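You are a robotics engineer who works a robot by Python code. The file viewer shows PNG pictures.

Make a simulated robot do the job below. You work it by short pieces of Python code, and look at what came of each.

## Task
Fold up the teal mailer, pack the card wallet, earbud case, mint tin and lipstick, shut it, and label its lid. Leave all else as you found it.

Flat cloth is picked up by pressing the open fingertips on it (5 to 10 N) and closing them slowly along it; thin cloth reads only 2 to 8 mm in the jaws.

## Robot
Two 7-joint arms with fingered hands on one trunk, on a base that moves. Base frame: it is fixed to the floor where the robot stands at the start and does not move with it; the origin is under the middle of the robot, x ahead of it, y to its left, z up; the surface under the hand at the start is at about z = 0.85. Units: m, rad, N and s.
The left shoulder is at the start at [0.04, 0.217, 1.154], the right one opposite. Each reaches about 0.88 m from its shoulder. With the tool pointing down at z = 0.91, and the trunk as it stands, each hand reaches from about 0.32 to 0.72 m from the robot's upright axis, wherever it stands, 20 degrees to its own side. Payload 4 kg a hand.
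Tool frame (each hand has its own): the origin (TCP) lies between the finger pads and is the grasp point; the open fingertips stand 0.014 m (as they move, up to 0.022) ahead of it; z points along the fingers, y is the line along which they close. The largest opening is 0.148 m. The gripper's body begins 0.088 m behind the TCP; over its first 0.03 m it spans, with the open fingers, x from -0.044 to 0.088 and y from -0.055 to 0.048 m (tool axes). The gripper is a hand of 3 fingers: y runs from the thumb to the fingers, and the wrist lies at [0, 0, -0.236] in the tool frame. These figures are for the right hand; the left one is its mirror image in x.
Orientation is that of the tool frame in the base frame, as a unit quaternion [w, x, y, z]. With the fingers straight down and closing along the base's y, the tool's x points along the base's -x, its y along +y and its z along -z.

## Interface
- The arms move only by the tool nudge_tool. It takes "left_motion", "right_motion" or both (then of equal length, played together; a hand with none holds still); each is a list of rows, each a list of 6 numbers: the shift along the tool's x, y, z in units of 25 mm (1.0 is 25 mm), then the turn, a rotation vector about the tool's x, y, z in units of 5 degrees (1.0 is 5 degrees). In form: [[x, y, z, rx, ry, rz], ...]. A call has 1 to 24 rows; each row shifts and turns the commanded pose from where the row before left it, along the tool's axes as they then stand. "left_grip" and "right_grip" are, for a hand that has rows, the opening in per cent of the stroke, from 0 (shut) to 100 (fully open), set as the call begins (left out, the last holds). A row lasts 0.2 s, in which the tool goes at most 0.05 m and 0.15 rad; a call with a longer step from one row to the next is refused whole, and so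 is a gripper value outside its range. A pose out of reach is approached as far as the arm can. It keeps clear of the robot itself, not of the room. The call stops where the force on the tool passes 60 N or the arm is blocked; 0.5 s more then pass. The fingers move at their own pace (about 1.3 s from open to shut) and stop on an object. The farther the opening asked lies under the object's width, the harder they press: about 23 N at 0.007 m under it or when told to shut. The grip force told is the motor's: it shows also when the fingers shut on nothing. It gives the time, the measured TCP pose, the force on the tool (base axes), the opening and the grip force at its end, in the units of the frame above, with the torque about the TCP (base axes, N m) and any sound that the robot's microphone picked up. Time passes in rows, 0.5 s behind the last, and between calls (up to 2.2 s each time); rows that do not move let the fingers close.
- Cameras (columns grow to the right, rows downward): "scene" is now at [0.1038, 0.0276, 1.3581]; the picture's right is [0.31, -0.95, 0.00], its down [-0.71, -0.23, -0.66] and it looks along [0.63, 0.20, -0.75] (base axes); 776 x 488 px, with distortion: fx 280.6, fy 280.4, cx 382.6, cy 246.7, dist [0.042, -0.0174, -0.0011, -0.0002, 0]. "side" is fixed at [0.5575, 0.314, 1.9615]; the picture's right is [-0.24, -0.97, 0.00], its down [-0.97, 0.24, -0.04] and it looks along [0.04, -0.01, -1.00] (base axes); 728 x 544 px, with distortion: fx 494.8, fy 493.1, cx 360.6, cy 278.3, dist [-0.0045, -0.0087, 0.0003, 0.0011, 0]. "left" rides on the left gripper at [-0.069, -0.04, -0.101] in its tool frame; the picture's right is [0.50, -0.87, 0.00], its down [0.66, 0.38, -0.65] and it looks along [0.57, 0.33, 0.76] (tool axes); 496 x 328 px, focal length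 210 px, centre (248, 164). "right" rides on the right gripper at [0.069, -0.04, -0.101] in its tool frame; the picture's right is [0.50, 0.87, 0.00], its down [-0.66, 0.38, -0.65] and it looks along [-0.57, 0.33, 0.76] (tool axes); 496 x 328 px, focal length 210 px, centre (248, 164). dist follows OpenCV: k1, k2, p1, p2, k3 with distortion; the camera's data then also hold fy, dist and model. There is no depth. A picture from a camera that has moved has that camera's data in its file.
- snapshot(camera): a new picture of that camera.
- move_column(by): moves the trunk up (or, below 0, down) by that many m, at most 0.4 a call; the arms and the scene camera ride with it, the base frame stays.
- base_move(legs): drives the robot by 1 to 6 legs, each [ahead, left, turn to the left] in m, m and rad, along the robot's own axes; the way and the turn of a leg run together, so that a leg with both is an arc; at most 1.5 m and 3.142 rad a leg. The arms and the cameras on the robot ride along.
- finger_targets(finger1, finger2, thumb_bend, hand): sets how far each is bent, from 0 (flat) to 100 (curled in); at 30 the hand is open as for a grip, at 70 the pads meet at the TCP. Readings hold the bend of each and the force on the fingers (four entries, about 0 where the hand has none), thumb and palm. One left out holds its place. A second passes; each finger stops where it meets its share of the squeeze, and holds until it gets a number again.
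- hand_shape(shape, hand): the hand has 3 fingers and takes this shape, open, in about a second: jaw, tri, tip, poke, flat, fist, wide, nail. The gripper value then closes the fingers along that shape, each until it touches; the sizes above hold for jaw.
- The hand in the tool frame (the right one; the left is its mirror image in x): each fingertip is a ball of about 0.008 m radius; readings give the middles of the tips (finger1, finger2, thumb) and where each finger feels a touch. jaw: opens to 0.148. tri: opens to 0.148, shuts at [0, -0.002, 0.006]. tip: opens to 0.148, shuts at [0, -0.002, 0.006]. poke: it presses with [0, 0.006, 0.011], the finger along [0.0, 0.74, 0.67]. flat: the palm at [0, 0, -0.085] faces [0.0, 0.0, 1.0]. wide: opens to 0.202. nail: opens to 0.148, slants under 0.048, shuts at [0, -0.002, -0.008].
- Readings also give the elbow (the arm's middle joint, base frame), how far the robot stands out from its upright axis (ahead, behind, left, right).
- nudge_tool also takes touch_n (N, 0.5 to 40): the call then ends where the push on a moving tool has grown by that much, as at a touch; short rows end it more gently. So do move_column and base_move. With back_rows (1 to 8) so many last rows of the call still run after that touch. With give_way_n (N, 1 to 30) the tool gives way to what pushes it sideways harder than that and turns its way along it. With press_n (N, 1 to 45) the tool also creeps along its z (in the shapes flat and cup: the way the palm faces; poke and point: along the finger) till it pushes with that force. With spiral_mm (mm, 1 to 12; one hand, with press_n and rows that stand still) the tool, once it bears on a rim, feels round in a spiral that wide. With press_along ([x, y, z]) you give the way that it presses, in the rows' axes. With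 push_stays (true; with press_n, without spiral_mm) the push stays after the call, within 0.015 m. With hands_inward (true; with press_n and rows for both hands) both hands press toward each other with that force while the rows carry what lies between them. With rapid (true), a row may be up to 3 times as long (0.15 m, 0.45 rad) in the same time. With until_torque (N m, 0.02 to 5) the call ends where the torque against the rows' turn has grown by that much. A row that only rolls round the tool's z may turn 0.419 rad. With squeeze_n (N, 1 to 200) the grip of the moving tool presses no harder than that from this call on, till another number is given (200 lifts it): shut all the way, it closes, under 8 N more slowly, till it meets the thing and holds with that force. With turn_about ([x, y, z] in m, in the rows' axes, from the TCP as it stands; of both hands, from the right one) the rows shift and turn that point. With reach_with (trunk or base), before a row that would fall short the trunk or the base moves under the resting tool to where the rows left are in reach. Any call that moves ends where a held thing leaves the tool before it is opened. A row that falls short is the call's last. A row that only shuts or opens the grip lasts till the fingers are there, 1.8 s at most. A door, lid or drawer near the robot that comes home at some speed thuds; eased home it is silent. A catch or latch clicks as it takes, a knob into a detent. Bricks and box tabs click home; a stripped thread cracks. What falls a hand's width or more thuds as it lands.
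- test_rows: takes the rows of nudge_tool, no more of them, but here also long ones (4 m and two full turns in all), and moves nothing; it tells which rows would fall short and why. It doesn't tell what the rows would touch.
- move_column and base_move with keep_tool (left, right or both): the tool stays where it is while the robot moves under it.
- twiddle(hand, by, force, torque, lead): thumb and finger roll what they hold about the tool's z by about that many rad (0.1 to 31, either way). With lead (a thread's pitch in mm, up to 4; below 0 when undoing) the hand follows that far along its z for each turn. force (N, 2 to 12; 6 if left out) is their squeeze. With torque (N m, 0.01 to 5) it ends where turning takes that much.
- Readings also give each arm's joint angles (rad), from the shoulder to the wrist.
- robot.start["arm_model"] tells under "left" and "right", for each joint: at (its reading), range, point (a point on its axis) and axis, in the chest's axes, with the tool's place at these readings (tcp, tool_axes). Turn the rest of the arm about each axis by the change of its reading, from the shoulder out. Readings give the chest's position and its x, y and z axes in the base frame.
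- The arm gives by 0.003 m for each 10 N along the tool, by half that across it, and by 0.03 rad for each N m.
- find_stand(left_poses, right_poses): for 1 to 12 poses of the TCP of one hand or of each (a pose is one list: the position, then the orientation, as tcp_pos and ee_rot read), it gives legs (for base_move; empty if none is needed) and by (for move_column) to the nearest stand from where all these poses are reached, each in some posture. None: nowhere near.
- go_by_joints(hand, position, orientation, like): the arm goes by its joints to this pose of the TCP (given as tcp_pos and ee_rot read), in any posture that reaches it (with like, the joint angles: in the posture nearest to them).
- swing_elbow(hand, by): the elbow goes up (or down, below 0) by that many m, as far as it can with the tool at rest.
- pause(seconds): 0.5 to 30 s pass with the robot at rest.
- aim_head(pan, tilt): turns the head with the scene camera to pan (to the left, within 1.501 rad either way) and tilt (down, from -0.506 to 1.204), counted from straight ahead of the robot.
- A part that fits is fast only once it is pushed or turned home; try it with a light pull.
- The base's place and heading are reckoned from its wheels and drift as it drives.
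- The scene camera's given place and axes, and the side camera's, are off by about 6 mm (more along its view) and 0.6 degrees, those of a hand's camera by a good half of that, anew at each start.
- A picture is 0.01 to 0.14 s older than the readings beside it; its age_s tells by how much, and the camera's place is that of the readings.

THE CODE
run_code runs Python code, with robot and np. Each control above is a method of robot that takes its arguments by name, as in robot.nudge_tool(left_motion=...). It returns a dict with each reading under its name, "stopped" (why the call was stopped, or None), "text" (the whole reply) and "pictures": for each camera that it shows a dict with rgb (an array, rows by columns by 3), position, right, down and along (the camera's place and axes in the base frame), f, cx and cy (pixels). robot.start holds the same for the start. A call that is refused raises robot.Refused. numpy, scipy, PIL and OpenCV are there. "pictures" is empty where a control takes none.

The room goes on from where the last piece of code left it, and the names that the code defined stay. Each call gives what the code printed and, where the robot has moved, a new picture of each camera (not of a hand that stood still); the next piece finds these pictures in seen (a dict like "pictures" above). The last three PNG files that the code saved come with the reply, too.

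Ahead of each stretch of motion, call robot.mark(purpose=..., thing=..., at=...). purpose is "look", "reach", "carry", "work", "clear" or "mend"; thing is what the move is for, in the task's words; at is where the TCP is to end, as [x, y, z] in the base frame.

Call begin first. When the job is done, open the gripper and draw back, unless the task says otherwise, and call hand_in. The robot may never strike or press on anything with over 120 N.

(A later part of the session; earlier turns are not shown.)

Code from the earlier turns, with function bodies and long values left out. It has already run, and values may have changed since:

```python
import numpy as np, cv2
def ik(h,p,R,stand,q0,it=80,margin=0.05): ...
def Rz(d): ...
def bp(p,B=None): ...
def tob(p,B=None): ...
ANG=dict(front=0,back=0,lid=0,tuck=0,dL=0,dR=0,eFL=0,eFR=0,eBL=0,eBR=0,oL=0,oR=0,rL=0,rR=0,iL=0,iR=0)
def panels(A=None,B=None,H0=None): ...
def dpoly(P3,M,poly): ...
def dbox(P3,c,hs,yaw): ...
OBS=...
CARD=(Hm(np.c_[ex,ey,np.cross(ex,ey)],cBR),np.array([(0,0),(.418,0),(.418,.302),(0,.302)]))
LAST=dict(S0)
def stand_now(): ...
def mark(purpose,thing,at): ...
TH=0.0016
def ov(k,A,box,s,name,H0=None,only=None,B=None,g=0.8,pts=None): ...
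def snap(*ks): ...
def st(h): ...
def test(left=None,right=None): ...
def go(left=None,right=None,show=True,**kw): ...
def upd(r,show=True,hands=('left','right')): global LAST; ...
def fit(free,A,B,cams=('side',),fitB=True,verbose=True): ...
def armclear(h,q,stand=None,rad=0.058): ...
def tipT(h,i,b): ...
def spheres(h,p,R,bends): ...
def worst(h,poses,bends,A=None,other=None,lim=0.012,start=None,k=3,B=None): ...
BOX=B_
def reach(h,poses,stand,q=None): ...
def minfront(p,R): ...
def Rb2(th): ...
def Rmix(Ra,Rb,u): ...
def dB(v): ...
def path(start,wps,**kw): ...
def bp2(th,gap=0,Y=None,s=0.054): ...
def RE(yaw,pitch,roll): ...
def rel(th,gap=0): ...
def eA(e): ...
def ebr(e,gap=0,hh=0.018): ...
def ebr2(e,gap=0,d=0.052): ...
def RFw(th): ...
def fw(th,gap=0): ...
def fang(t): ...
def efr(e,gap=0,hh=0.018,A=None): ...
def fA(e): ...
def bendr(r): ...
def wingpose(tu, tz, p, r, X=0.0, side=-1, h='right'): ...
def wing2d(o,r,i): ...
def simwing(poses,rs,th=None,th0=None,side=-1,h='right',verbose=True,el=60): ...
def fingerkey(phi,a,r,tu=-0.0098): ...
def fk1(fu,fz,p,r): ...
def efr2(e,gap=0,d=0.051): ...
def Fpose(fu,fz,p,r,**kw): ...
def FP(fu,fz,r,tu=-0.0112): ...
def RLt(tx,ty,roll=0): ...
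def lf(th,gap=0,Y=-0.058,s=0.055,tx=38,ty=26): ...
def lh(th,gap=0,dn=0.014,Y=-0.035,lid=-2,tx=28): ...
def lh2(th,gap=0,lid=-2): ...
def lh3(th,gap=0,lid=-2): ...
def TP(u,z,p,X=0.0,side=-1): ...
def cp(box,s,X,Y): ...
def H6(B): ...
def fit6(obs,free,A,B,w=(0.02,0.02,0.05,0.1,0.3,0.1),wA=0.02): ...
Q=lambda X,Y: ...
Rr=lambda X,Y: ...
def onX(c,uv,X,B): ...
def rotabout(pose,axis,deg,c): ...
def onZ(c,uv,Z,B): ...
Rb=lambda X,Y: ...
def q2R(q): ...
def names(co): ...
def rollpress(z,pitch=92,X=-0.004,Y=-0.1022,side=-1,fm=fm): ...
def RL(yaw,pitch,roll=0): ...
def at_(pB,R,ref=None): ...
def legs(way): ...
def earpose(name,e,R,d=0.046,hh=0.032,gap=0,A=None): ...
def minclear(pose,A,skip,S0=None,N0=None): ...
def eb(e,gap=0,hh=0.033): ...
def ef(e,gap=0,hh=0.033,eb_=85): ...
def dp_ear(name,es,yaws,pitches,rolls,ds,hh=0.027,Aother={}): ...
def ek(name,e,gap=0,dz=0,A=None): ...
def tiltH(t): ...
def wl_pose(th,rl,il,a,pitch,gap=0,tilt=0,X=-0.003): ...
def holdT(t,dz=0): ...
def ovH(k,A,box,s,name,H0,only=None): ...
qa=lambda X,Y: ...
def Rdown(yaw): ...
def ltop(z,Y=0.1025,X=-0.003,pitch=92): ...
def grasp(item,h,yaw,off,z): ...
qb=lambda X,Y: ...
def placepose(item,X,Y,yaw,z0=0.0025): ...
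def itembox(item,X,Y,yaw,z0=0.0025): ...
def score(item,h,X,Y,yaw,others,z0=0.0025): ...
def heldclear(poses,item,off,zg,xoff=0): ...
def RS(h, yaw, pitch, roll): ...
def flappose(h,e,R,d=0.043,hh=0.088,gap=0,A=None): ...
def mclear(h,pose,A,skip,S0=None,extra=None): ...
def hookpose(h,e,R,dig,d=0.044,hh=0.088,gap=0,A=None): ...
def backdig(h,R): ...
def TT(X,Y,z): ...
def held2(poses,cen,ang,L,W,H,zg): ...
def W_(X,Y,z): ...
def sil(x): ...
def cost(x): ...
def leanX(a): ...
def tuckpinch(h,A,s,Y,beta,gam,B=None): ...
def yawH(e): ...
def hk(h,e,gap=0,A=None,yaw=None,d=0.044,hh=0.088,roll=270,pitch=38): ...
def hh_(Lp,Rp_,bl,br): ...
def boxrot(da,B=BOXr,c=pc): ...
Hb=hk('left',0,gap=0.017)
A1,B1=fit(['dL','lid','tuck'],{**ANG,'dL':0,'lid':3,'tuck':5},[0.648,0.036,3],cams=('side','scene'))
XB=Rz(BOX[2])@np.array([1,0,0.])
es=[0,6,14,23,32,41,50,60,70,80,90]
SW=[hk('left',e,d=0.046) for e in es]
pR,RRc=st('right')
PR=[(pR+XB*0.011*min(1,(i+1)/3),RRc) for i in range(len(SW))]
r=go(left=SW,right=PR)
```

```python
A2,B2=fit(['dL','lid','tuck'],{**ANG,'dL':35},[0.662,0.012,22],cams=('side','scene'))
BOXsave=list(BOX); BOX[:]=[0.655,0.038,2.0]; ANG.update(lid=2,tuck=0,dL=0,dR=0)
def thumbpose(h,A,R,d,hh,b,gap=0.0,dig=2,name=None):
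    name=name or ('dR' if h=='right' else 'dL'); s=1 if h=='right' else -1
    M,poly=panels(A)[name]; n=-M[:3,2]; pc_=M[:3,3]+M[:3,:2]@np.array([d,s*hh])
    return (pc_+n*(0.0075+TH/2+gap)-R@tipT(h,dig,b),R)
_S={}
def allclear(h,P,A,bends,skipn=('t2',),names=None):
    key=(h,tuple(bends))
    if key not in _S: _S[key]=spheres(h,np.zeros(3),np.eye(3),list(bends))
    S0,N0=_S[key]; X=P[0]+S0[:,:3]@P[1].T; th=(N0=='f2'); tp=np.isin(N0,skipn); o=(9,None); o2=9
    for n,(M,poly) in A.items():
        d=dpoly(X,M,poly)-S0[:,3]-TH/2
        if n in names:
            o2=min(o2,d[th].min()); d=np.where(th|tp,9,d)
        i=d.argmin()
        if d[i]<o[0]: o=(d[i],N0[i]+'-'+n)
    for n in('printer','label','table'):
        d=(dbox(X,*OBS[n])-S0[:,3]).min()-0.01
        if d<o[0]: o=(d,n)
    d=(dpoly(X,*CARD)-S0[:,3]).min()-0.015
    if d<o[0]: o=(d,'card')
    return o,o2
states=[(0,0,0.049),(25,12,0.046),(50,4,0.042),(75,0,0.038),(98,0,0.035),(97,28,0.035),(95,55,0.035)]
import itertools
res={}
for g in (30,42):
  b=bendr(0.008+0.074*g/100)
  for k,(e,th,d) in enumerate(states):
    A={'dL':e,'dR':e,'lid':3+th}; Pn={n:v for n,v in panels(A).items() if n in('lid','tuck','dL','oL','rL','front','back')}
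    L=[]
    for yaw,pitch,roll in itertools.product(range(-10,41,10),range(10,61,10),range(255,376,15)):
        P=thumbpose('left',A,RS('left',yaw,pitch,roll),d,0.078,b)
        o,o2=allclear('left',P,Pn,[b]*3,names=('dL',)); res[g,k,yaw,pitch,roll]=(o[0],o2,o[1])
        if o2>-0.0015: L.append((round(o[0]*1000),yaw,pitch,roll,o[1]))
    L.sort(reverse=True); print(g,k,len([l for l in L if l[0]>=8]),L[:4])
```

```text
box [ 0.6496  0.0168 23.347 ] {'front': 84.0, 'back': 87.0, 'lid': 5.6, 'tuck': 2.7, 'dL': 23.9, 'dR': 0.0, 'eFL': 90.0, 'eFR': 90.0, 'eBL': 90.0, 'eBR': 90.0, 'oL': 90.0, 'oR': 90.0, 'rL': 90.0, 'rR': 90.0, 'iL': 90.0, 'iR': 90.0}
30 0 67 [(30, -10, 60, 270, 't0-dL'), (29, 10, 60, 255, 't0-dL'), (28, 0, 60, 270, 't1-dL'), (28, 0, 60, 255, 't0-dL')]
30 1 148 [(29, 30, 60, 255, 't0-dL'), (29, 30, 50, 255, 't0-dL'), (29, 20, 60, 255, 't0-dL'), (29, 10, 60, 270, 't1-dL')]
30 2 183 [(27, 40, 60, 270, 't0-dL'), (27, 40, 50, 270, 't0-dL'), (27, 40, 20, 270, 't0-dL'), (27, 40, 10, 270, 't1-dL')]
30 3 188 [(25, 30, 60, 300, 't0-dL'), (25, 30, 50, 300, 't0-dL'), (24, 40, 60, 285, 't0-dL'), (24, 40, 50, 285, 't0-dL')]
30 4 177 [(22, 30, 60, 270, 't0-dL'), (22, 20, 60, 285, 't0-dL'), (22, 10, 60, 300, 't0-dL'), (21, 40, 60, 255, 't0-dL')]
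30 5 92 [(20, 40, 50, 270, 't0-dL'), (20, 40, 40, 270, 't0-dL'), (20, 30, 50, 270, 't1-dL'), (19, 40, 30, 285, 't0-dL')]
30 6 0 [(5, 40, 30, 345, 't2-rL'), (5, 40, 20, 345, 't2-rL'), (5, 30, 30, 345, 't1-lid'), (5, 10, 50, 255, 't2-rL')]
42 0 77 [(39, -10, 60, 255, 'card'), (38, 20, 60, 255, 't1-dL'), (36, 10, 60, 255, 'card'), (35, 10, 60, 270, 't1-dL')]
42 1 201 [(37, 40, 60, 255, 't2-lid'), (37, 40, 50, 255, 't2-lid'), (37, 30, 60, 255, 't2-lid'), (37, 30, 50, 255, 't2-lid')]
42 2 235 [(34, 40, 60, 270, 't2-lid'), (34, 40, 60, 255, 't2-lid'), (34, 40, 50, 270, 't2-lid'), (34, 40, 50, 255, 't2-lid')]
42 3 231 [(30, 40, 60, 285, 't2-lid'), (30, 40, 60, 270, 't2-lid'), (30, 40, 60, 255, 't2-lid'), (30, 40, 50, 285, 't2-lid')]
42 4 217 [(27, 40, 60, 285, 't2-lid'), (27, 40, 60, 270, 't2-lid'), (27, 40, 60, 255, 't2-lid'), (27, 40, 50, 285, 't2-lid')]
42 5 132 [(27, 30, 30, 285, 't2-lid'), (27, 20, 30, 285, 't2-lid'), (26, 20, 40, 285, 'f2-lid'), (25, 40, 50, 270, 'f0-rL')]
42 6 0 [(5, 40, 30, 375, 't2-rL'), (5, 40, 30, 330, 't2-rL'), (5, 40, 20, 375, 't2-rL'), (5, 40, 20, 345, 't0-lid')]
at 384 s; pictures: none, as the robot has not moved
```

```python
def evalori(h,g,e,th,d,hh,yaw,pitch,roll):
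    b=bendr(0.008+0.074*g/100); A={'dL':e,'dR':e,'lid':3+th}; s='L' if h=='left' else 'R'
    key=(h,e,th,tuple(BOX))
    if key not in _P: _P[key]={n:v for n,v in panels(A).items() if n in('lid','tuck','d'+s,'o'+s,'r'+s,'front','back')}
    P=thumbpose(h,A,RS(h,yaw,pitch,roll),d,hh,b)
    if (h,(b,)*3) not in _S: _S[h,(b,)*3]=spheres(h,np.zeros(3),np.eye(3),[b]*3)
    S0,N0=_S[h,(b,)*3]; X=P[0]+S0[:,:3]@P[1].T; thm=(N0=='f2'); tp=(N0=='t2'); o=(9,None); o2=9
    for n,(M,poly) in _P[key].items():
        dd=dpoly(X,M,poly)-S0[:,3]-TH/2
        if n=='d'+s: o2=dd[thm].min(); dd=np.where(thm,9,dd)
        dd=np.where(tp,9,np.where(thm,dd+0.006,dd)); i=dd.argmin()
        if dd[i]<o[0]: o=(dd[i],N0[i]+'-'+n)
    dd=(dpoly(X,*CARD)-S0[:,3]).min()-0.015
    if dd<o[0]: o=(dd,'card')
    for n in('printer','label','table'):
        dd=(dbox(X,*OBS[n])-S0[:,3]).min()-0.01
        if dd<o[0]: o=(dd,n)
    return o[0],o2,o[1],P
_P={}
for g in(42,55):
  for k in (0,6):
    e,th,d=states[k]; L=[]
    for yaw,pitch,roll in itertools.product(range(-10,51,10),range(10,61,10),range(240,376,15)):
        o,o2,nm,_=evalori('left',g,e,th,d,0.083,yaw,pitch,roll)
        if o2>-0.0015 and o>0.011: L.append((round(o*1000),yaw,pitch,roll))
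    print(g,k,len(L),sorted(L,key=lambda l:(l[3],l[1],l[2])) if k==6 else sorted([l for l in L if l[2]<=40],key=lambda l:(l[3],l[1],l[2])))
```

```text
42 0 82 [(24, 0, 40, 240), (16, 10, 20, 240), (13, 10, 30, 240), (16, 10, 40, 240), (19, 20, 40, 240), (16, 0, 30, 255), (16, 0, 40, 255), (12, 10, 10, 255), (12, 10, 20, 255), (15, 10, 40, 255), (25, 20, 40, 255), (16, -10, 40, 270), (14, 0, 40, 270), (18, 10, 10, 270), (13, 10, 20, 270), (14, 10, 30, 270), (21, 10, 40, 270), (30, 20, 40, 270), (14, -10, 40, 285), (13, 0, 30, 285), (20, 0, 40, 285), (21, 10, 10, 285), (21, 10, 20, 285), (25, 10, 30, 285), (24, 10, 40, 285), (20, -10, 40, 300), (19, 0, 30, 300), (16, 0, 40, 300), (22, 10, 10, 300), (18, 10, 20, 300), (13, 10, 30, 300), (21, 10, 10, 315), (15, 10, 20, 315), (18, 0, 30, 345), (18, 0, 40, 345), (19, -10, 40, 360), (17, 0, 40, 360)]
42 6 28 [(12, -10, 30, 240), (12, -10, 40, 240), (12, -10, 50, 240), (11, -10, 60, 240), (11, 0, 30, 240), (11, 0, 40, 240), (11, 0, 50, 240), (11, 0, 60, 240), (11, 10, 40, 240), (16, -10, 30, 255), (19, -10, 40, 255), (18, -10, 50, 255), (13, -10, 60, 255), (15, 0, 40, 255), (20, 0, 50, 255), (15, 0, 60, 255), (12, 10, 50, 255), (11, -10, 30, 270), (16, -10, 40, 270), (15, 40, 30, 330), (13, 50, 10, 330), (15, 50, 20, 330), (12, 50, 30, 330), (13, -10, 20, 345), (13, 0, 10, 345), (15, 0, 20, 345), (11, 0, 30, 345), (12, 10, 20, 345)]
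55 0 86 [(15, 0, 30, 240), (20, 0, 40, 240), (14, 10, 20, 240), (14, 10, 40, 240), (15, -10, 40, 255), (12, 0, 30, 255), (14, 0, 40, 255), (18, 10, 10, 255), (12, 10, 20, 255), (11, 10, 30, 255), (17, 10, 40, 255), (14, -10, 40, 270), (15, 0, 40, 270), (20, 10, 10, 270), (16, 10, 20, 270), (19, 10, 30, 270), (27, 10, 40, 270), (15, -10, 40, 285), (15, 0, 20, 285), (17, 0, 30, 285), (26, 0, 40, 285), (27, 10, 10, 285), (27, 10, 20, 285), (33, 10, 30, 285), (34, 10, 40, 285), (26, -10, 40, 300), (18, 0, 20, 300), (28, 0, 30, 300), (25, 0, 40, 300), (32, 10, 10, 300), (26, 10, 20, 300), (19, 10, 30, 300), (15, 10, 40, 300), (12, -10, 40, 315), (16, 0, 20, 315), (11, 0, 20, 330), (12, -10, 40, 345), (23, 0, 30, 345), (21, 0, 40, 345), (27, -10, 40, 360), (15, 0, 30, 360), (25, 0, 40, 360), (14, -10, 40, 375)]
55 6 61 [(18, -10, 50, 240), (14, -10, 60, 240), (19, 0, 50, 240), (15, 0, 60, 240), (19, 10, 50, 240), (17, 10, 60, 240), (18, 20, 50, 240), (18, 20, 60, 240), (14, 30, 50, 240), (14, 30, 60, 240), (14, -10, 30, 255), (19, -10, 40, 255), (20, -10, 50, 255), (15, -10, 60, 255), (14, 0, 30, 255), (19, 0, 40, 255), (20, 0, 50, 255), (17, 0, 60, 255), (15, 10, 40, 255), (20, 10, 50, 255), (16, 10, 60, 255), (14, 20, 50, 255), (16, -10, 20, 270), (18, -10, 30, 270), (19, -10, 40, 270), (17, -10, 50, 270), (14, 0, 30, 270), (16, 0, 40, 270), (14, 50, 10, 315), (15, 50, 20, 315), (11, -10, 10, 330), (15, -10, 20, 330), (14, 0, 10, 330), (15, 0, 20, 330), (15, 0, 30, 330), (16, 10, 30, 330), (13, 10, 40, 330), (15, 20, 30, 330), (14, 20, 40, 330), (16, 30, 30, 330), (11, 40, 10, 330), (15, 40, 20, 330), (14, 40, 30, 330), (14, 50, 10, 330), (15, 50, 20, 330), (15, -10, 20, 345), (16, -10, 30, 345), (12, -10, 40, 345), (13, 0, 10, 345), (14, 0, 20, 345), (11, 20, 10, 375), (11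, 20, 20, 375), (12, 30, 10, 375), (14, 30, 20, 375), (13, 30, 30, 375), (11, 40, 10, 375), (15, 40, 20, 375), (16, 40, 30, 375), (15, 40, 40, 375), (15, 50, 20, 375), (16, 50, 30, 375)]
at 384 s; pictures: none, as the robot has not moved
```

```python
Hb2=(np.array([0.7085,0.165,1.0072]),Hb[1])
mark('mend','swing the mailer back square',Hb2[0])
r=go(left=path(st('left'),[Hb2],n=10)); print(r['right_contact_force'],r['right_wrist_torque'],r.get('left_touch'),r['right_fingertips'],r['right_finger forces'])
snap('side','scene')
A1,B1=fit(['dL','lid','tuck'],{**ANG,'dL':0,'lid':3,'tuck':5},[0.655,0.036,3],cams=('side','scene'))
ov('side',A1,(390,120,580,300),5,'a.png',B=B1,only=['lid','tuck','dL','dR','rR','rL','front','base'])
```

```text
t 386.7 stopped: None
  left p [0.7081, 0.1638, 1.0071] F [-2.5, -0.8, -0.8] T [0.06, -0.01, -0.1] gap 0.0613 bend [53.0, 53.0, 53.0] ff [0.0, 2.8, 0.0, 0.0, 0.0, 0.0] q [ 1.34  0.7  -1.28  1.59 -1.95  0.93  1.26]
  ( right [0.7317, 0.0201, 1.086] F [2.8, 0.7, -0.4] )
   left miss mm [-0.4 -1.2 -0.1] deg [-0.   0.2 -0.4] elbow [0.3761, 0.4906, 1.1264]
[2.8, 0.7, -0.4] [0.04, 0.0, -0.19] [None, [0.0344, 0.0163, 0.0149], None] [[0.0195, 0.0193, 0.0136], [-0.0068, 0.0251, 0.0086], [-0.0001, 0.006, -0.0056]] [6.4, 0.0, 0.1, 0.0, 8.9, 0.0]
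box [0.6718 0.0392 6.3452] {'front': 84.0, 'back': 87.0, 'lid': 11.0, 'tuck': 2.2, 'dL': 1.0, 'dR': 0.0, 'eFL': 90.0, 'eFR': 90.0, 'eBL': 90.0, 'eBR': 90.0, 'oL': 90.0, 'oR': 90.0, 'rL': 90.0, 'rR': 90.0, 'iL': 90.0, 'iR': 90.0}
at 387 s; pictures: scene, left, side, a.png
```

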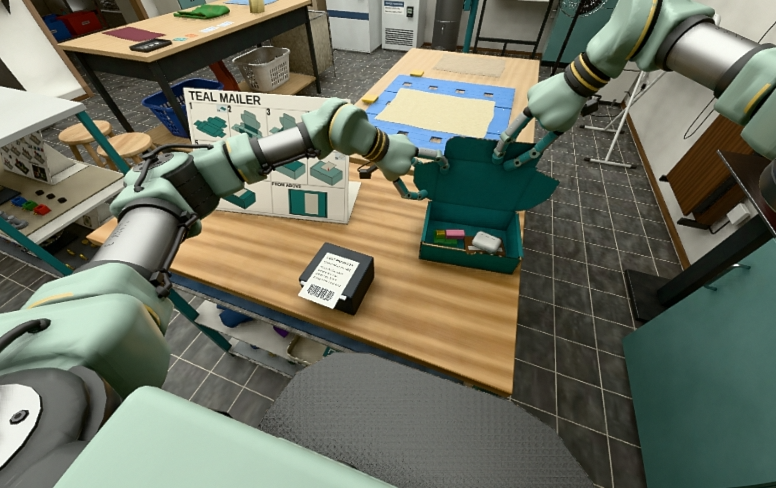

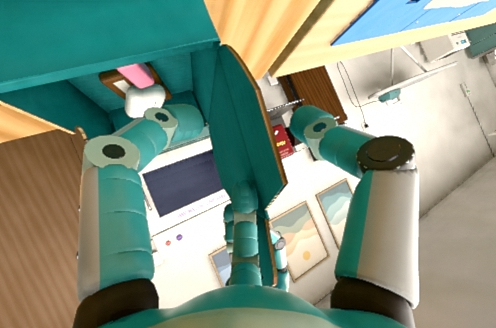

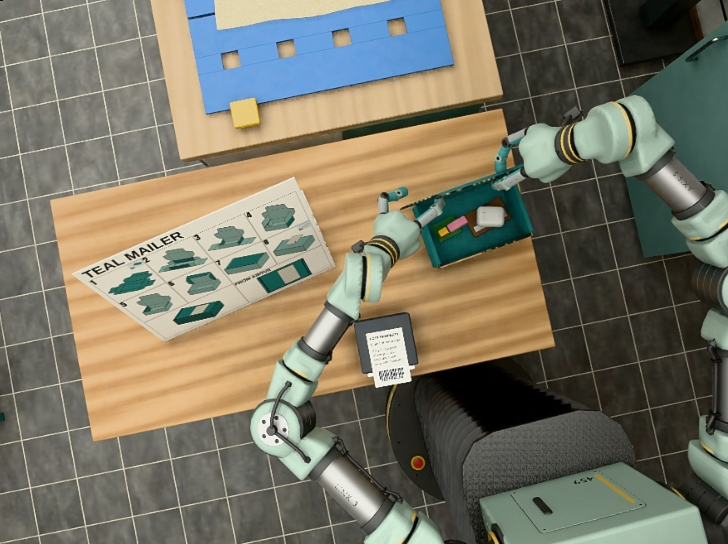

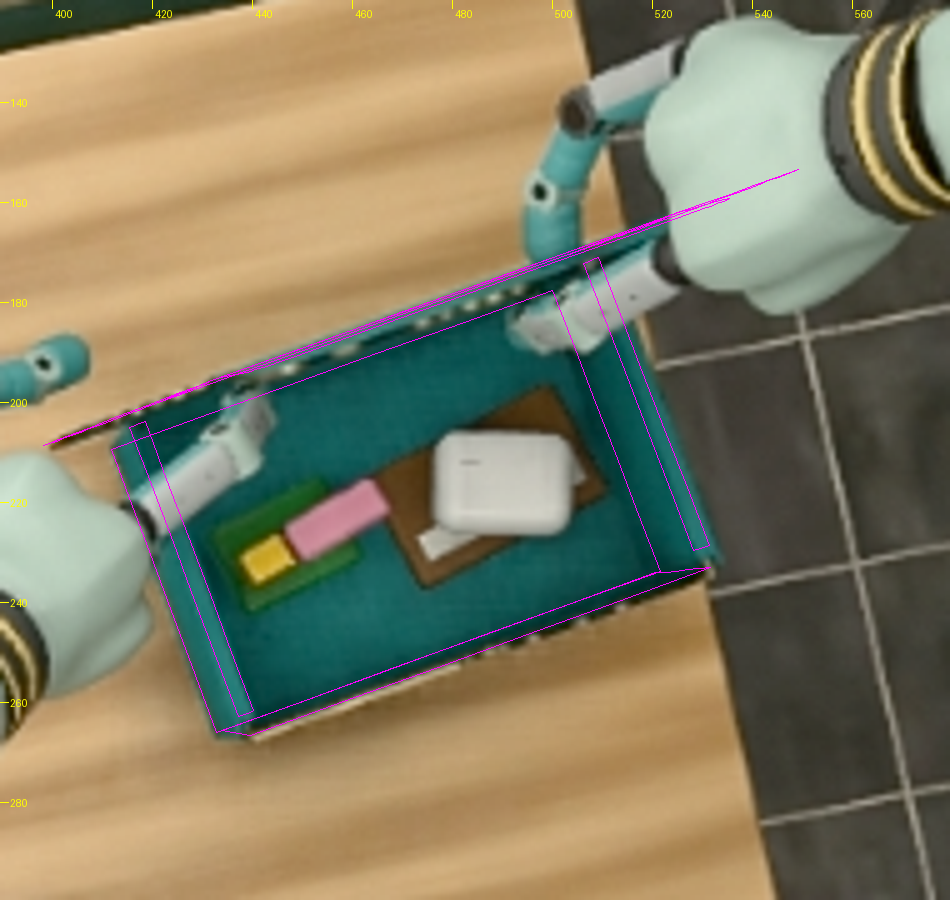

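```python
BOX[:]=B1; ANG.update(lid=2.5,tuck=0,dL=0,dR=0)
XB=Rz(BOX[2])@np.array([1,0,0.]); YB=Rz(BOX[2])@np.array([0,1,0.])
G2=50; b2=bendr(0.008+0.074*G2/100)
def seqpose(h,e,th,gap=0,d0=0.049,hh=0.083,lid0=2.5):
    u=e/98+th/55*(e>80)
    yaw,pitch,roll=[float(np.interp(u,[0,0.5,1,2],v)) for v in([22,15,8,2],[42,45,47,48],[262,260,258,255])]
    d=d0-0.008*np.radians(min(e,98)+22-max(yaw,8))
    A={'dL':e,'dR':e,'lid':lid0+th}
    return thumbpose(h,A,RS(h,yaw,pitch,roll),d,hh,b2,gap),A,(yaw,pitch,roll,d)
SEQ=[(0,0),(6,4),(12,8),(19,10),(26,11),(33,10.5),(40,9),(48,6),(56,3.5),(64,1.5),(72,0),(80,0),(89,1),(97,4),(98,12),(98,21),(98,30),(97,38),(96,45),(95,51),(94,55)]
for h in('left','right'):
    out=[]; PS=[]
    for e,th in SEQ:
        P,A,(yaw,pitch,roll,d)=seqpose(h,e,th); PS.append(P)
        o,o2,nm,_=evalori(h,G2,e,th,d,0.083,yaw,pitch,roll); out.append((round(o*1000),round(o2*1000,1),nm))
    print(h,out); o,q=reach(h,PS,stand_now()); print([(a,float(b)) for a,b in o],np.round(q,2),armclear(h,q)[1],armclear(h,reach(h,PS[:1],stand_now())[1])[1])
SL=seqpose('left',0,0,gap=0.012)[0]; SR=seqpose('right',0,0,gap=0.012)[0]
pR,RRc=st('right')
wr=[(pR+XB*0.018+[0,0,0.004],RRc),(pR+XB*0.016-YB*0.05+[0,0,0.022],Rmix(RRc,SR[1],0.3)),(bp([0.072,-0.15,0.225]),Rmix(RRc,SR[1],0.75)),(SR[0]-YB*0.028+[0,0,0.022],SR[1]),SR]
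PR=path(st('right'),wr,step=0.03); PL=path(st('left'),[SL],n=len(PR))
print(len(PR),tob(SR[0]),worst('right',PR[1:],[b2]*3,start=PR[0],lim=0.015),worst('left',PL,[b2]*3,lim=0.015)); print(test(left=PL,right=PR))
```

```text
left [(39, np.float64(-1.7), 'card'), (45, np.float64(-0.6), 't1-dL'), (47, np.float64(0.5), 't1-dL'), (49, np.float64(1.4), 'f2-lid'), (47, np.float64(2.2), 'f2-lid'), (46, np.float64(2.8), 'f2-lid'), (44, np.float64(3.2), 'f2-lid'), (43, np.float64(3.5), 'f2-lid'), (41, np.float64(3.7), 'f2-lid'), (39, np.float64(3.9), 'f2-lid'), (37, np.float64(4.0), 'f2-lid'), (35, np.float64(4.1), 'f2-lid'), (33, np.float64(3.9), 'f2-lid'), (30, np.float64(3.6), 'f2-lid'), (29, np.float64(3.4), 'f2-lid'), (26, np.float64(3.2), 'f2-lid'), (23, np.float64(3.1), 't0-oL'), (20, np.float64(3.0), 't0-oL'), (21, np.float64(3.0), 't0-oL'), (22, np.float64(3.1), 'f2-lid'), (21, np.float64(3.1), 'f2-rL')]
[(0, 1.44), (0, 1.49), (0, 1.53), (0, 1.55), (0, 1.57), (0, 1.57), (0, 1.57), (0, 1.55), (0, 1.53), (0, 1.52), (0, 1.5), (0, 1.48), (0, 1.47), (0, 1.46), (0, 1.5), (0, 1.54), (0, 1.57), (0, 1.59), (0, 1.6), (0, 1.6), (0, 1.6)] [ 1.31  0.72 -1.4   1.6  -1.62  1.14  0.29] {'table': 200, 'printer': 128, 'label': 132, 'card': 139} {'table': 225, 'printer': 171, 'label': 177, 'card': 127}
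right [(42, np.float64(-1.7), 't1-dR'), (45, np.float64(-0.6), 't1-dR'), (47, np.float64(0.5), 't1-dR'), (49, np.float64(1.4), 'f2-lid'), (47, np.float64(2.2), 'f2-lid'), (46, np.float64(2.8), 'f2-lid'), (44, np.float64(3.2), 'f2-lid'), (43, np.float64(3.5), 'f2-lid'), (41, np.float64(3.7), 'f2-lid'), (39, np.float64(3.9), 'f2-lid'), (37, np.float64(4.0), 'f2-lid'), (35, np.float64(4.1), 'f2-lid'), (33, np.float64(3.9), 'f2-lid'), (30, np.float64(3.6), 'f2-lid'), (29, np.float64(3.4), 'f2-lid'), (26, np.float64(3.2), 'f2-lid'), (23, np.float64(3.1), 't0-oR'), (20, np.float64(3.0), 't0-oR'), (21, np.float64(3.0), 't0-oR'), (22, np.float64(3.1), 'f2-lid'), (21, np.float64(3.1), 'f2-rR')]
[(0, 1.03), (0, 1.09), (0, 1.14), (0, 1.17), (0, 1.2), (0, 1.21), (0, 1.21), (0, 1.19), (0, 1.17), (0, 1.16), (0, 1.14), (0, 1.13), (0, 1.12), (0, 1.12), (0, 1.18), (0, 1.22), (0, 1.26), (0, 1.28), (0, 1.29), (0, 1.29), (0, 1.29)] [ 1.47  0.69 -1.63  1.29 -1.28  1.3  -0.3 ] {'table': 237, 'printer': 452, 'label': 478, 'card': 561} {'table': 290, 'printer': 497, 'label': 499, 'card': 587}
10 [[ 0.0489 -0.136   0.148 ]] {'t0-tuck': (6, 0), 'f0-tuck': (9, 0), 't2-dR': (10, 8), 'f2-dR': (10, 8), 't1-tuck': (11, 0), 't0-lid': (13, 0), 'f1-tuck': (14, 0)} {'f2-dL': (5, 0), 't2-dL': (8, 0)}
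True
at 387 s; pictures: scene, side
```

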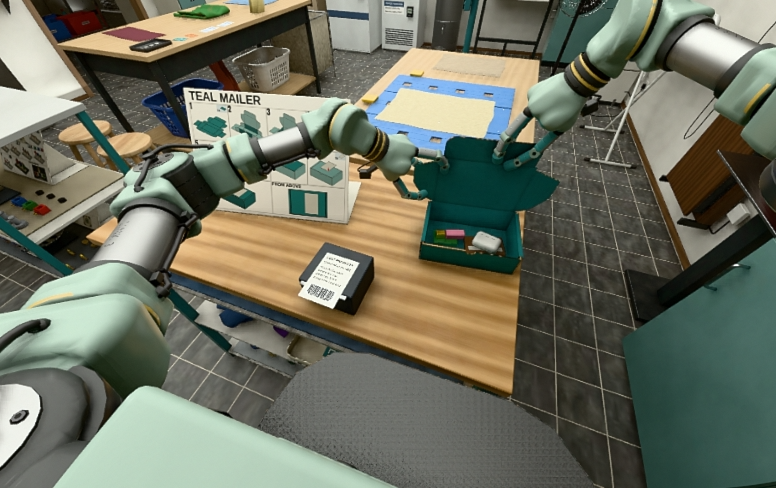

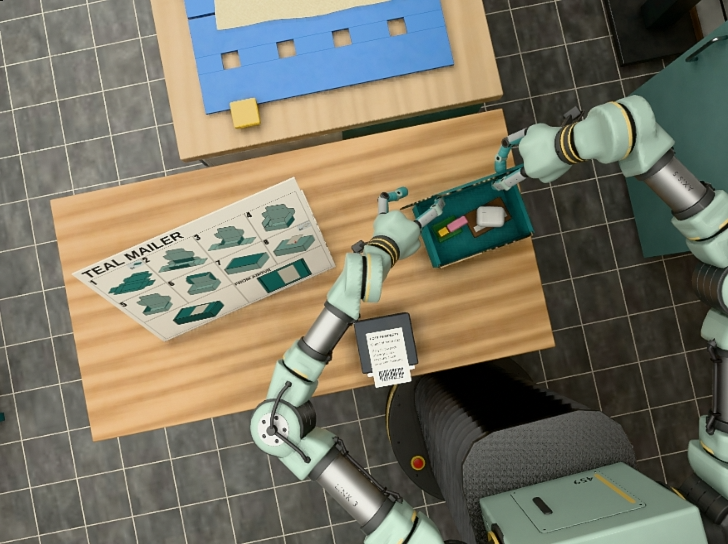

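```python
PR=[st('right'),(pR+XB*0.004,RRc)]+path((pR+XB*0.004,RRc),wr,step=0.03); PL=[st('left')]+path(st('left'),[SL],n=len(PR)-1)
mark('reach','both dust flaps of the mailer',SR[0])
r=go(left=PL,right=PR,left_grip=G2,right_grip=G2)
snap('side','scene','left','right')
A1,B1=fit(['lid','tuck'],{**ANG},BOX,cams=('side','scene'))
ov('side',A1,(390,120,580,300),5,'a.png',B=B1,only=['lid','tuck','dL','dR','rR','rL','front','base'])
ov('left',A1,(0,0,496,328),2,'b.png',B=B1,only=['lid','tuck','dL','rL'])
ov('right',A1,(0,0,496,328),2,'c.png',B=B1,only=['lid','tuck','dR','rR'])
```

```text
t 391.7 stopped: None
  left p [0.7061, 0.1804, 1.0019] F [0.1, 0.8, -0.3] T [0.02, -0.01, -0.04] gap 0.0738 bend [50.0, 50.0, 50.0] ff [0.0, 0.0, 0.0, 0.0, 0.1, 0.0] q [ 1.38  0.68 -1.29  1.41 -1.67  1.09  0.64]
  right p [0.736, -0.0891, 0.9969] F [0.6, 0.0, -0.4] T [0.03, 0.0, -0.02] gap 0.0745 bend [50.0, 50.0, 50.0] ff [0.0, 0.0, 0.1, 0.1, 0.0, 0.0] q [ 1.53  0.61 -1.56  1.   -1.21  1.25 -0.02]
   left miss mm [0.6 0.6 2.9] deg [-0.3  0.1  0.3] elbow [0.3821, 0.4835, 1.1324]
   right miss mm [ 0.5  1.5 -2.1] deg [-0.2  0.   0.2] elbow [0.4155, -0.3445, 1.1698]
box [0.6685 0.042  2.4733] {'front': 84.0, 'back': 87.0, 'lid': 3.2, 'tuck': -2.0, 'dL': 0.0, 'dR': 0.0, 'eFL': 90.0, 'eFR': 90.0, 'eBL': 90.0, 'eBR': 90.0, 'oL': 90.0, 'oR': 90.0, 'rL': 90.0, 'rR': 90.0, 'iL': 90.0, 'iR': 90.0}
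at 392 s; pictures: scene, right, left, side, a.png, b.png, c.png
```

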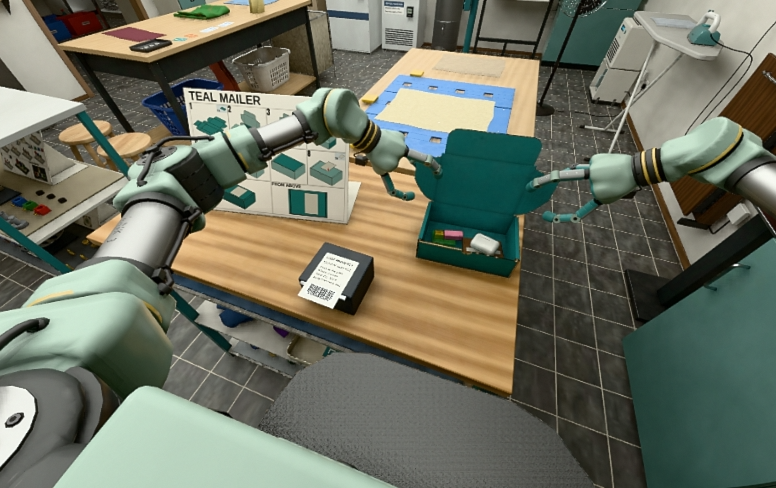

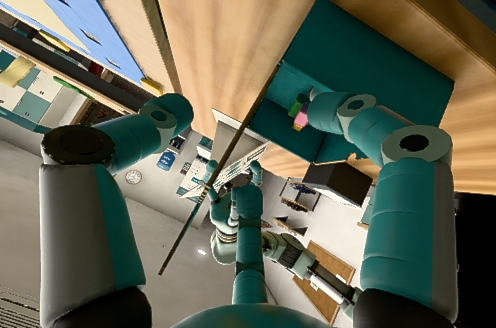

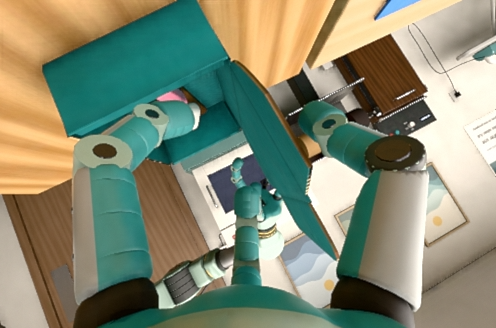

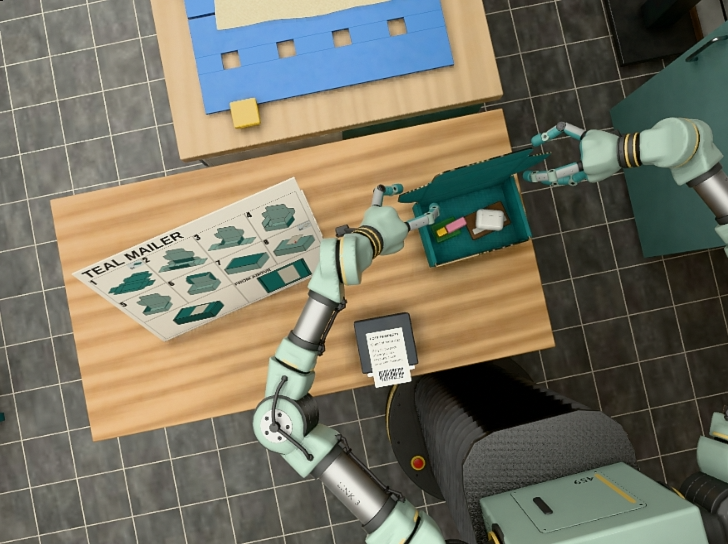

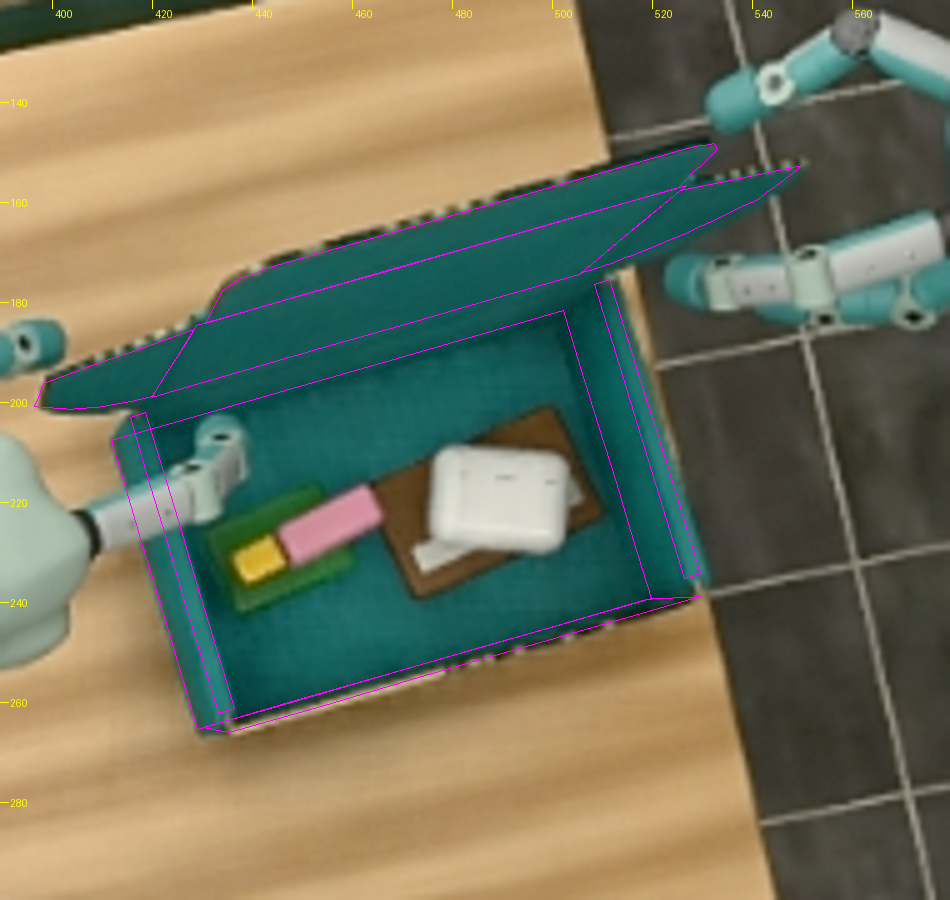

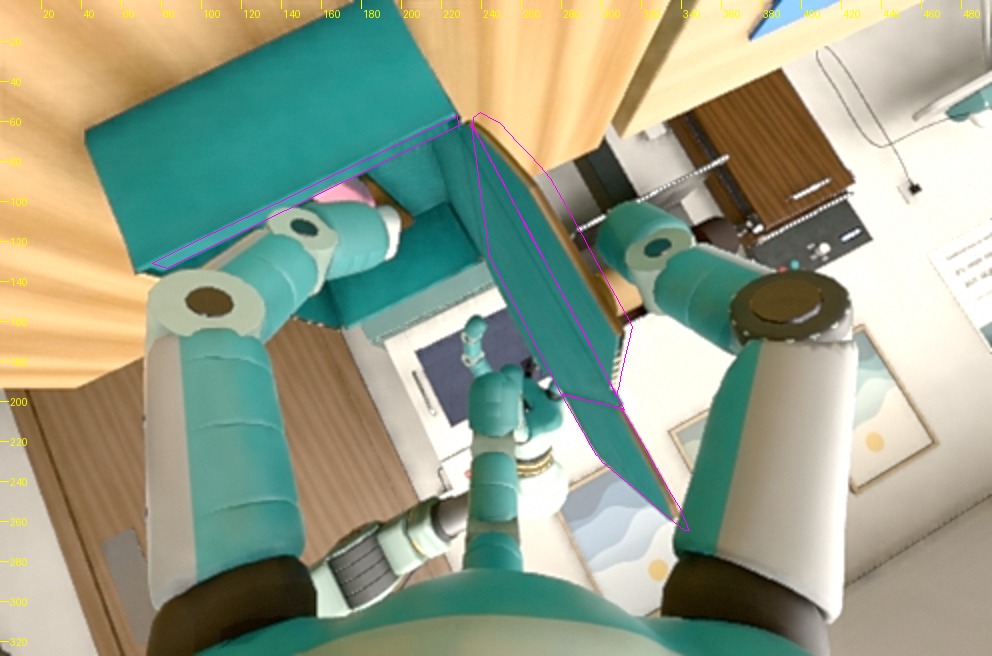

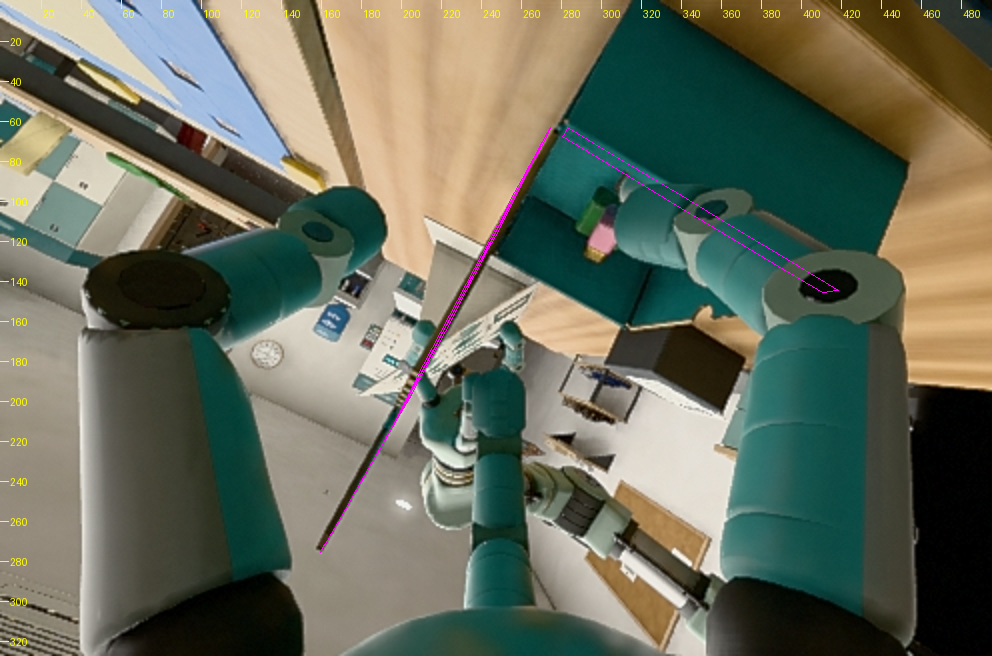

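```python
BOX[:]=B1; ANG.update(lid=2.5,tuck=0,dL=0,dR=0)
XB=Rz(BOX[2])@np.array([1,0,0.]); YB=Rz(BOX[2])@np.array([0,1,0.])
PL=[seqpose('left',0,0,gap=0.004,d0=0.0475)[0]]+[seqpose('left',e,th,d0=0.0475)[0] for e,th in SEQ[:10]]
PR=[seqpose('right',0,0,gap=0.004,d0=0.0475)[0]]+[seqpose('right',e,th,d0=0.0475)[0] for e,th in SEQ[:10]]
print(np.round(PL[0][0]-st('left')[0],4),np.round(PR[0][0]-st('right')[0],4))
mark('work','both dust flaps of the mailer',seqpose('left',94,55)[0][0])
r=go(left=PL,right=PR); print(r.get('left_touch'),r.get('right_touch'))
snap('side','scene','left','right')
A1,B1=fit(['lid','dL','dR'],{**ANG,'dL':60,'dR':60,'lid':5},BOX,cams=('side','scene'))
ov('side',A1,(390,120,580,300),5,'a.png',B=B1,only=['lid','tuck','dL','dR','rR','rL','front','base'])
ov('scene',A1,(400,120,580,300),5,'b.png',B=B1,only=['lid','tuck','dL','dR','rR','rL','front'])
```

```text
[-0.0018 -0.002  -0.0007] [-0.02    0.0002 -0.0007]
t 394.5 stopped: None
  left p [0.6587, 0.1622, 0.9979] F [0.4, 0.1, -0.3] T [0.05, -0.03, 0.04] gap 0.0738 bend [50.0, 50.0, 50.0] ff [0.0, 0.0, 0.0, 0.1, 0.4, 0.1] q [ 1.42  0.69 -1.35  1.46 -1.58  1.21  0.38]
  right p [0.6692, -0.0783, 0.9979] F [-0.4, 0.1, -0.6] T [-0.01, 0.04, -0.04] gap 0.0742 bend [50.0, 50.0, 50.0] ff [0.1, 0.0, 0.0, 0.1, 0.4, 0.0] q [ 1.59  0.74 -1.64  1.35 -1.24  1.16  0.1 ]
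   left miss mm [-0.4  1.1  0.2] deg [-0.2  0.1 -0. ] elbow [0.3848, 0.4861, 1.1438]
   right miss mm [-0.2 -0.9  0.2] deg [ 0.1  0.  -0.2] elbow [0.3929, -0.3782, 1.1887]
[None, None, [-0.0005, -0.0376, 0.0046]] [None, None, [-0.0002, -0.0367, 0.005]]
box [0.6329 0.0426 2.4044] {'front': 84.0, 'back': 87.0, 'lid': 5.3, 'tuck': 0.0, 'dL': 1.6, 'dR': 7.1, 'eFL': 90.0, 'eFR': 90.0, 'eBL': 90.0, 'eBR': 90.0, 'oL': 90.0, 'oR': 90.0, 'rL': 90.0, 'rR': 90.0, 'iL': 90.0, 'iR': 90.0}
at 395 s; pictures: scene, right, left, side, a.png, b.png
```

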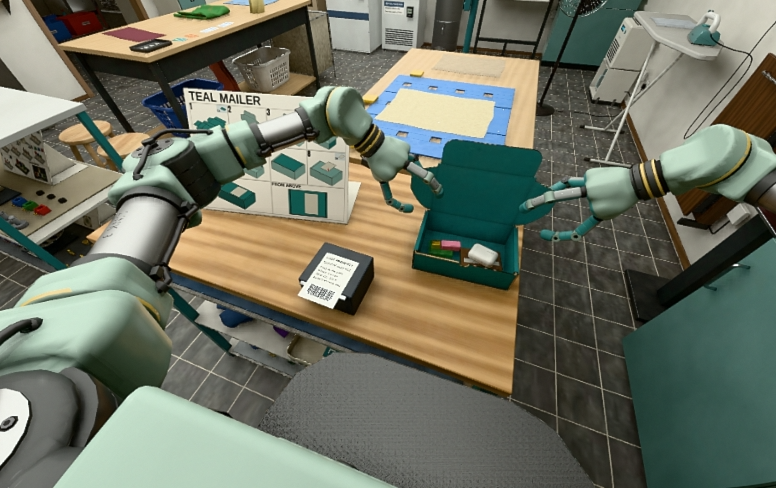

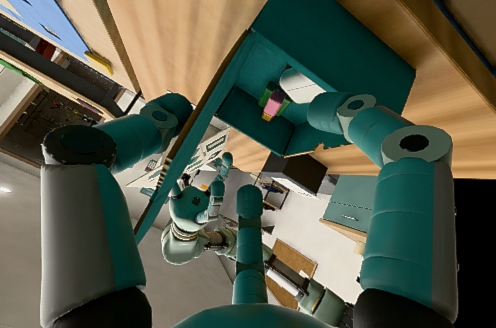

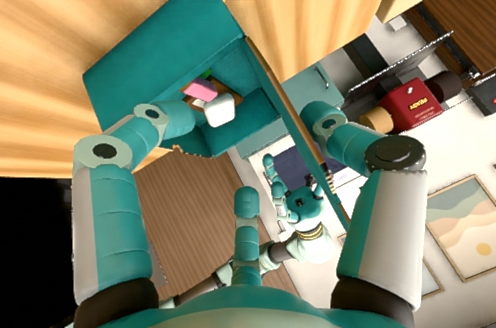

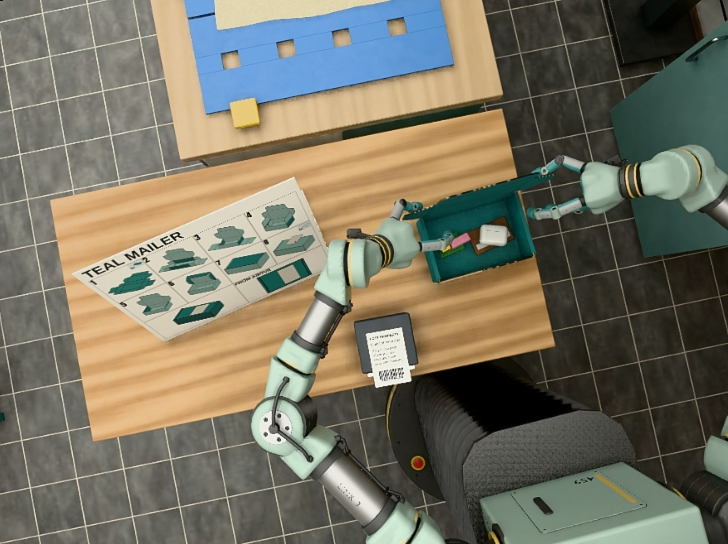

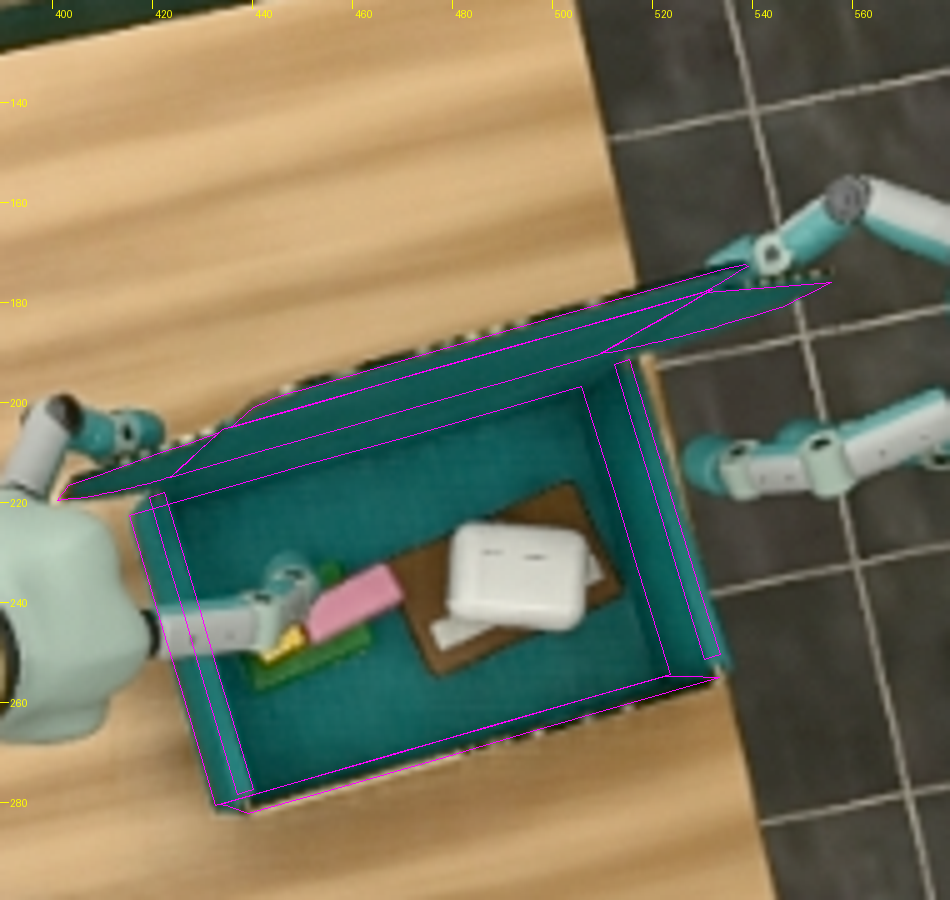

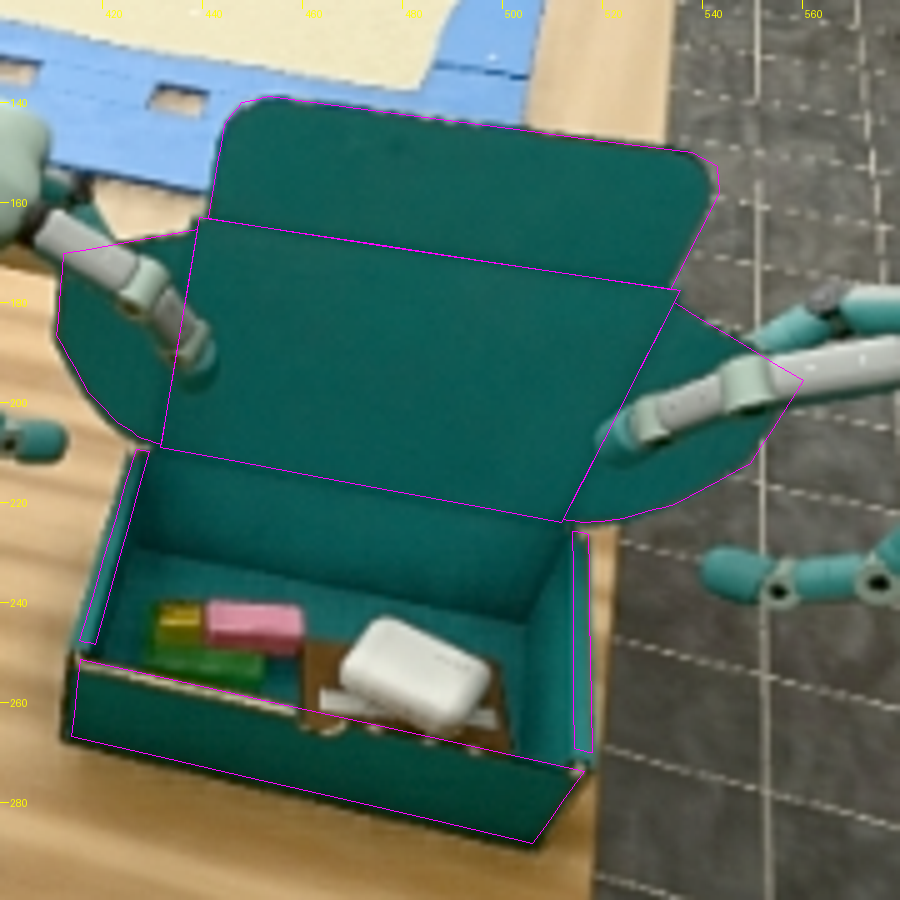

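```python
from scipy.optimize import brentq
BOX[:]=B1; ANG.update(lid=3.0,tuck=0,dL=0,dR=0)
XB=Rz(BOX[2])@np.array([1,0,0.]); YB=Rz(BOX[2])@np.array([0,1,0.])
def t1gap(h,P,A):
    M,_=panels(A)['lid']; t=P[0]+P[1]@tipT(h,1,b2); loc=M[:3,:3].T@(t-M[:3,3]); return loc[2]-0.0075-TH/2,loc
def cage(h,e,yaw,pitch,d,hh,gap=0,tg=0,lid=3.0):
    A={'dL':e,'dR':e,'lid':lid}
    f=lambda roll: t1gap(h,thumbpose(h,A,RS(h,yaw,pitch,roll),d,hh,b2,tg),A)[0]-gap
    roll=brentq(f,170,300); P=thumbpose(h,A,RS(h,yaw,pitch,roll),d,hh,b2,tg)
    return P,A,roll,t1gap(h,P,A)[1]
def others(h,P,A,skip=('t2','t1')):
    S0,N0=_S[h,(b2,)*3]; X=P[0]+S0[:,:3]@P[1].T; s='L' if h=='left' else 'R'; out={}
    for n,(M,poly) in panels(A).items():
        if n not in('lid','tuck','d'+s,'o'+s,'r'+s,'front','back'): continue
        dd=dpoly(X,M,poly)-S0[:,3]-TH/2
        for nm in set(N0[dd<0.012]):
            if (nm=='t2' and n=='d'+s) or (nm=='t1' and n in('lid','tuck') and 't1' in skip): continue
            out[nm+'-'+n]=round(1000*dd[N0==nm].min())
    return out
for yaw,pitch in((25,42),(35,42),(45,42),(35,52),(45,30)):
    print(yaw,pitch)
    for e,d in((0,0.048),(30,0.046),(55,0.043)):
        try:
            P,A,roll,loc=cage('left',e,yaw,pitch,d,0.08); q,er=ik('left',*P,stand_now(),LAST['left_joint angles'],it=200)
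            print('  ',e,round(roll),np.round(loc,3),others('left',P,A),round(er*1000),np.round(q[4:],2))
        except Exception as ex: print('  ',e,'none')
```

```text
25 42
   0 299 [0.13  0.086 0.008] {'f1-lid': 0, 'f1-tuck': 0, 't1-dL': 3, 'f2-dL': -3, 'f1-dL': 6} 0 [-1.69  1.07  1.39]
   30 none
   55 none
35 42
   0 291 [0.125 0.083 0.008] {'f1-lid': 0, 'f1-tuck': 0, 't1-dL': 6, 'f2-dL': -4, 'f1-dL': 7} 0 [-1.92  0.99  1.64]
   30 none
   55 none
45 42
   0 281 [0.118 0.078 0.008] {'f1-lid': 1, 'f1-tuck': 4, 't1-dL': 10, 'f2-dL': -6, 'f1-dL': 10} 0 [-2.2   1.01  1.84]
   30 none
   55 none
35 52
   0 288 [0.115 0.077 0.008] {'f1-lid': 0, 'f1-tuck': 1, 't1-dL': 11, 'f2-dL': -4, 'f1-dL': 12} 0 [-1.93  1.18  1.53]
   30 none
   55 none
45 30
   0 287 [0.13  0.086 0.008] {'f1-lid': 2, 'f1-tuck': 2, 't1-dL': 3, 'f2-dL': -6, 'f1-dL': 7} 0 [-2.33  0.81  2.04]
   30 none
   55 none
at 395 s; pictures: none, as the robot has not moved
```

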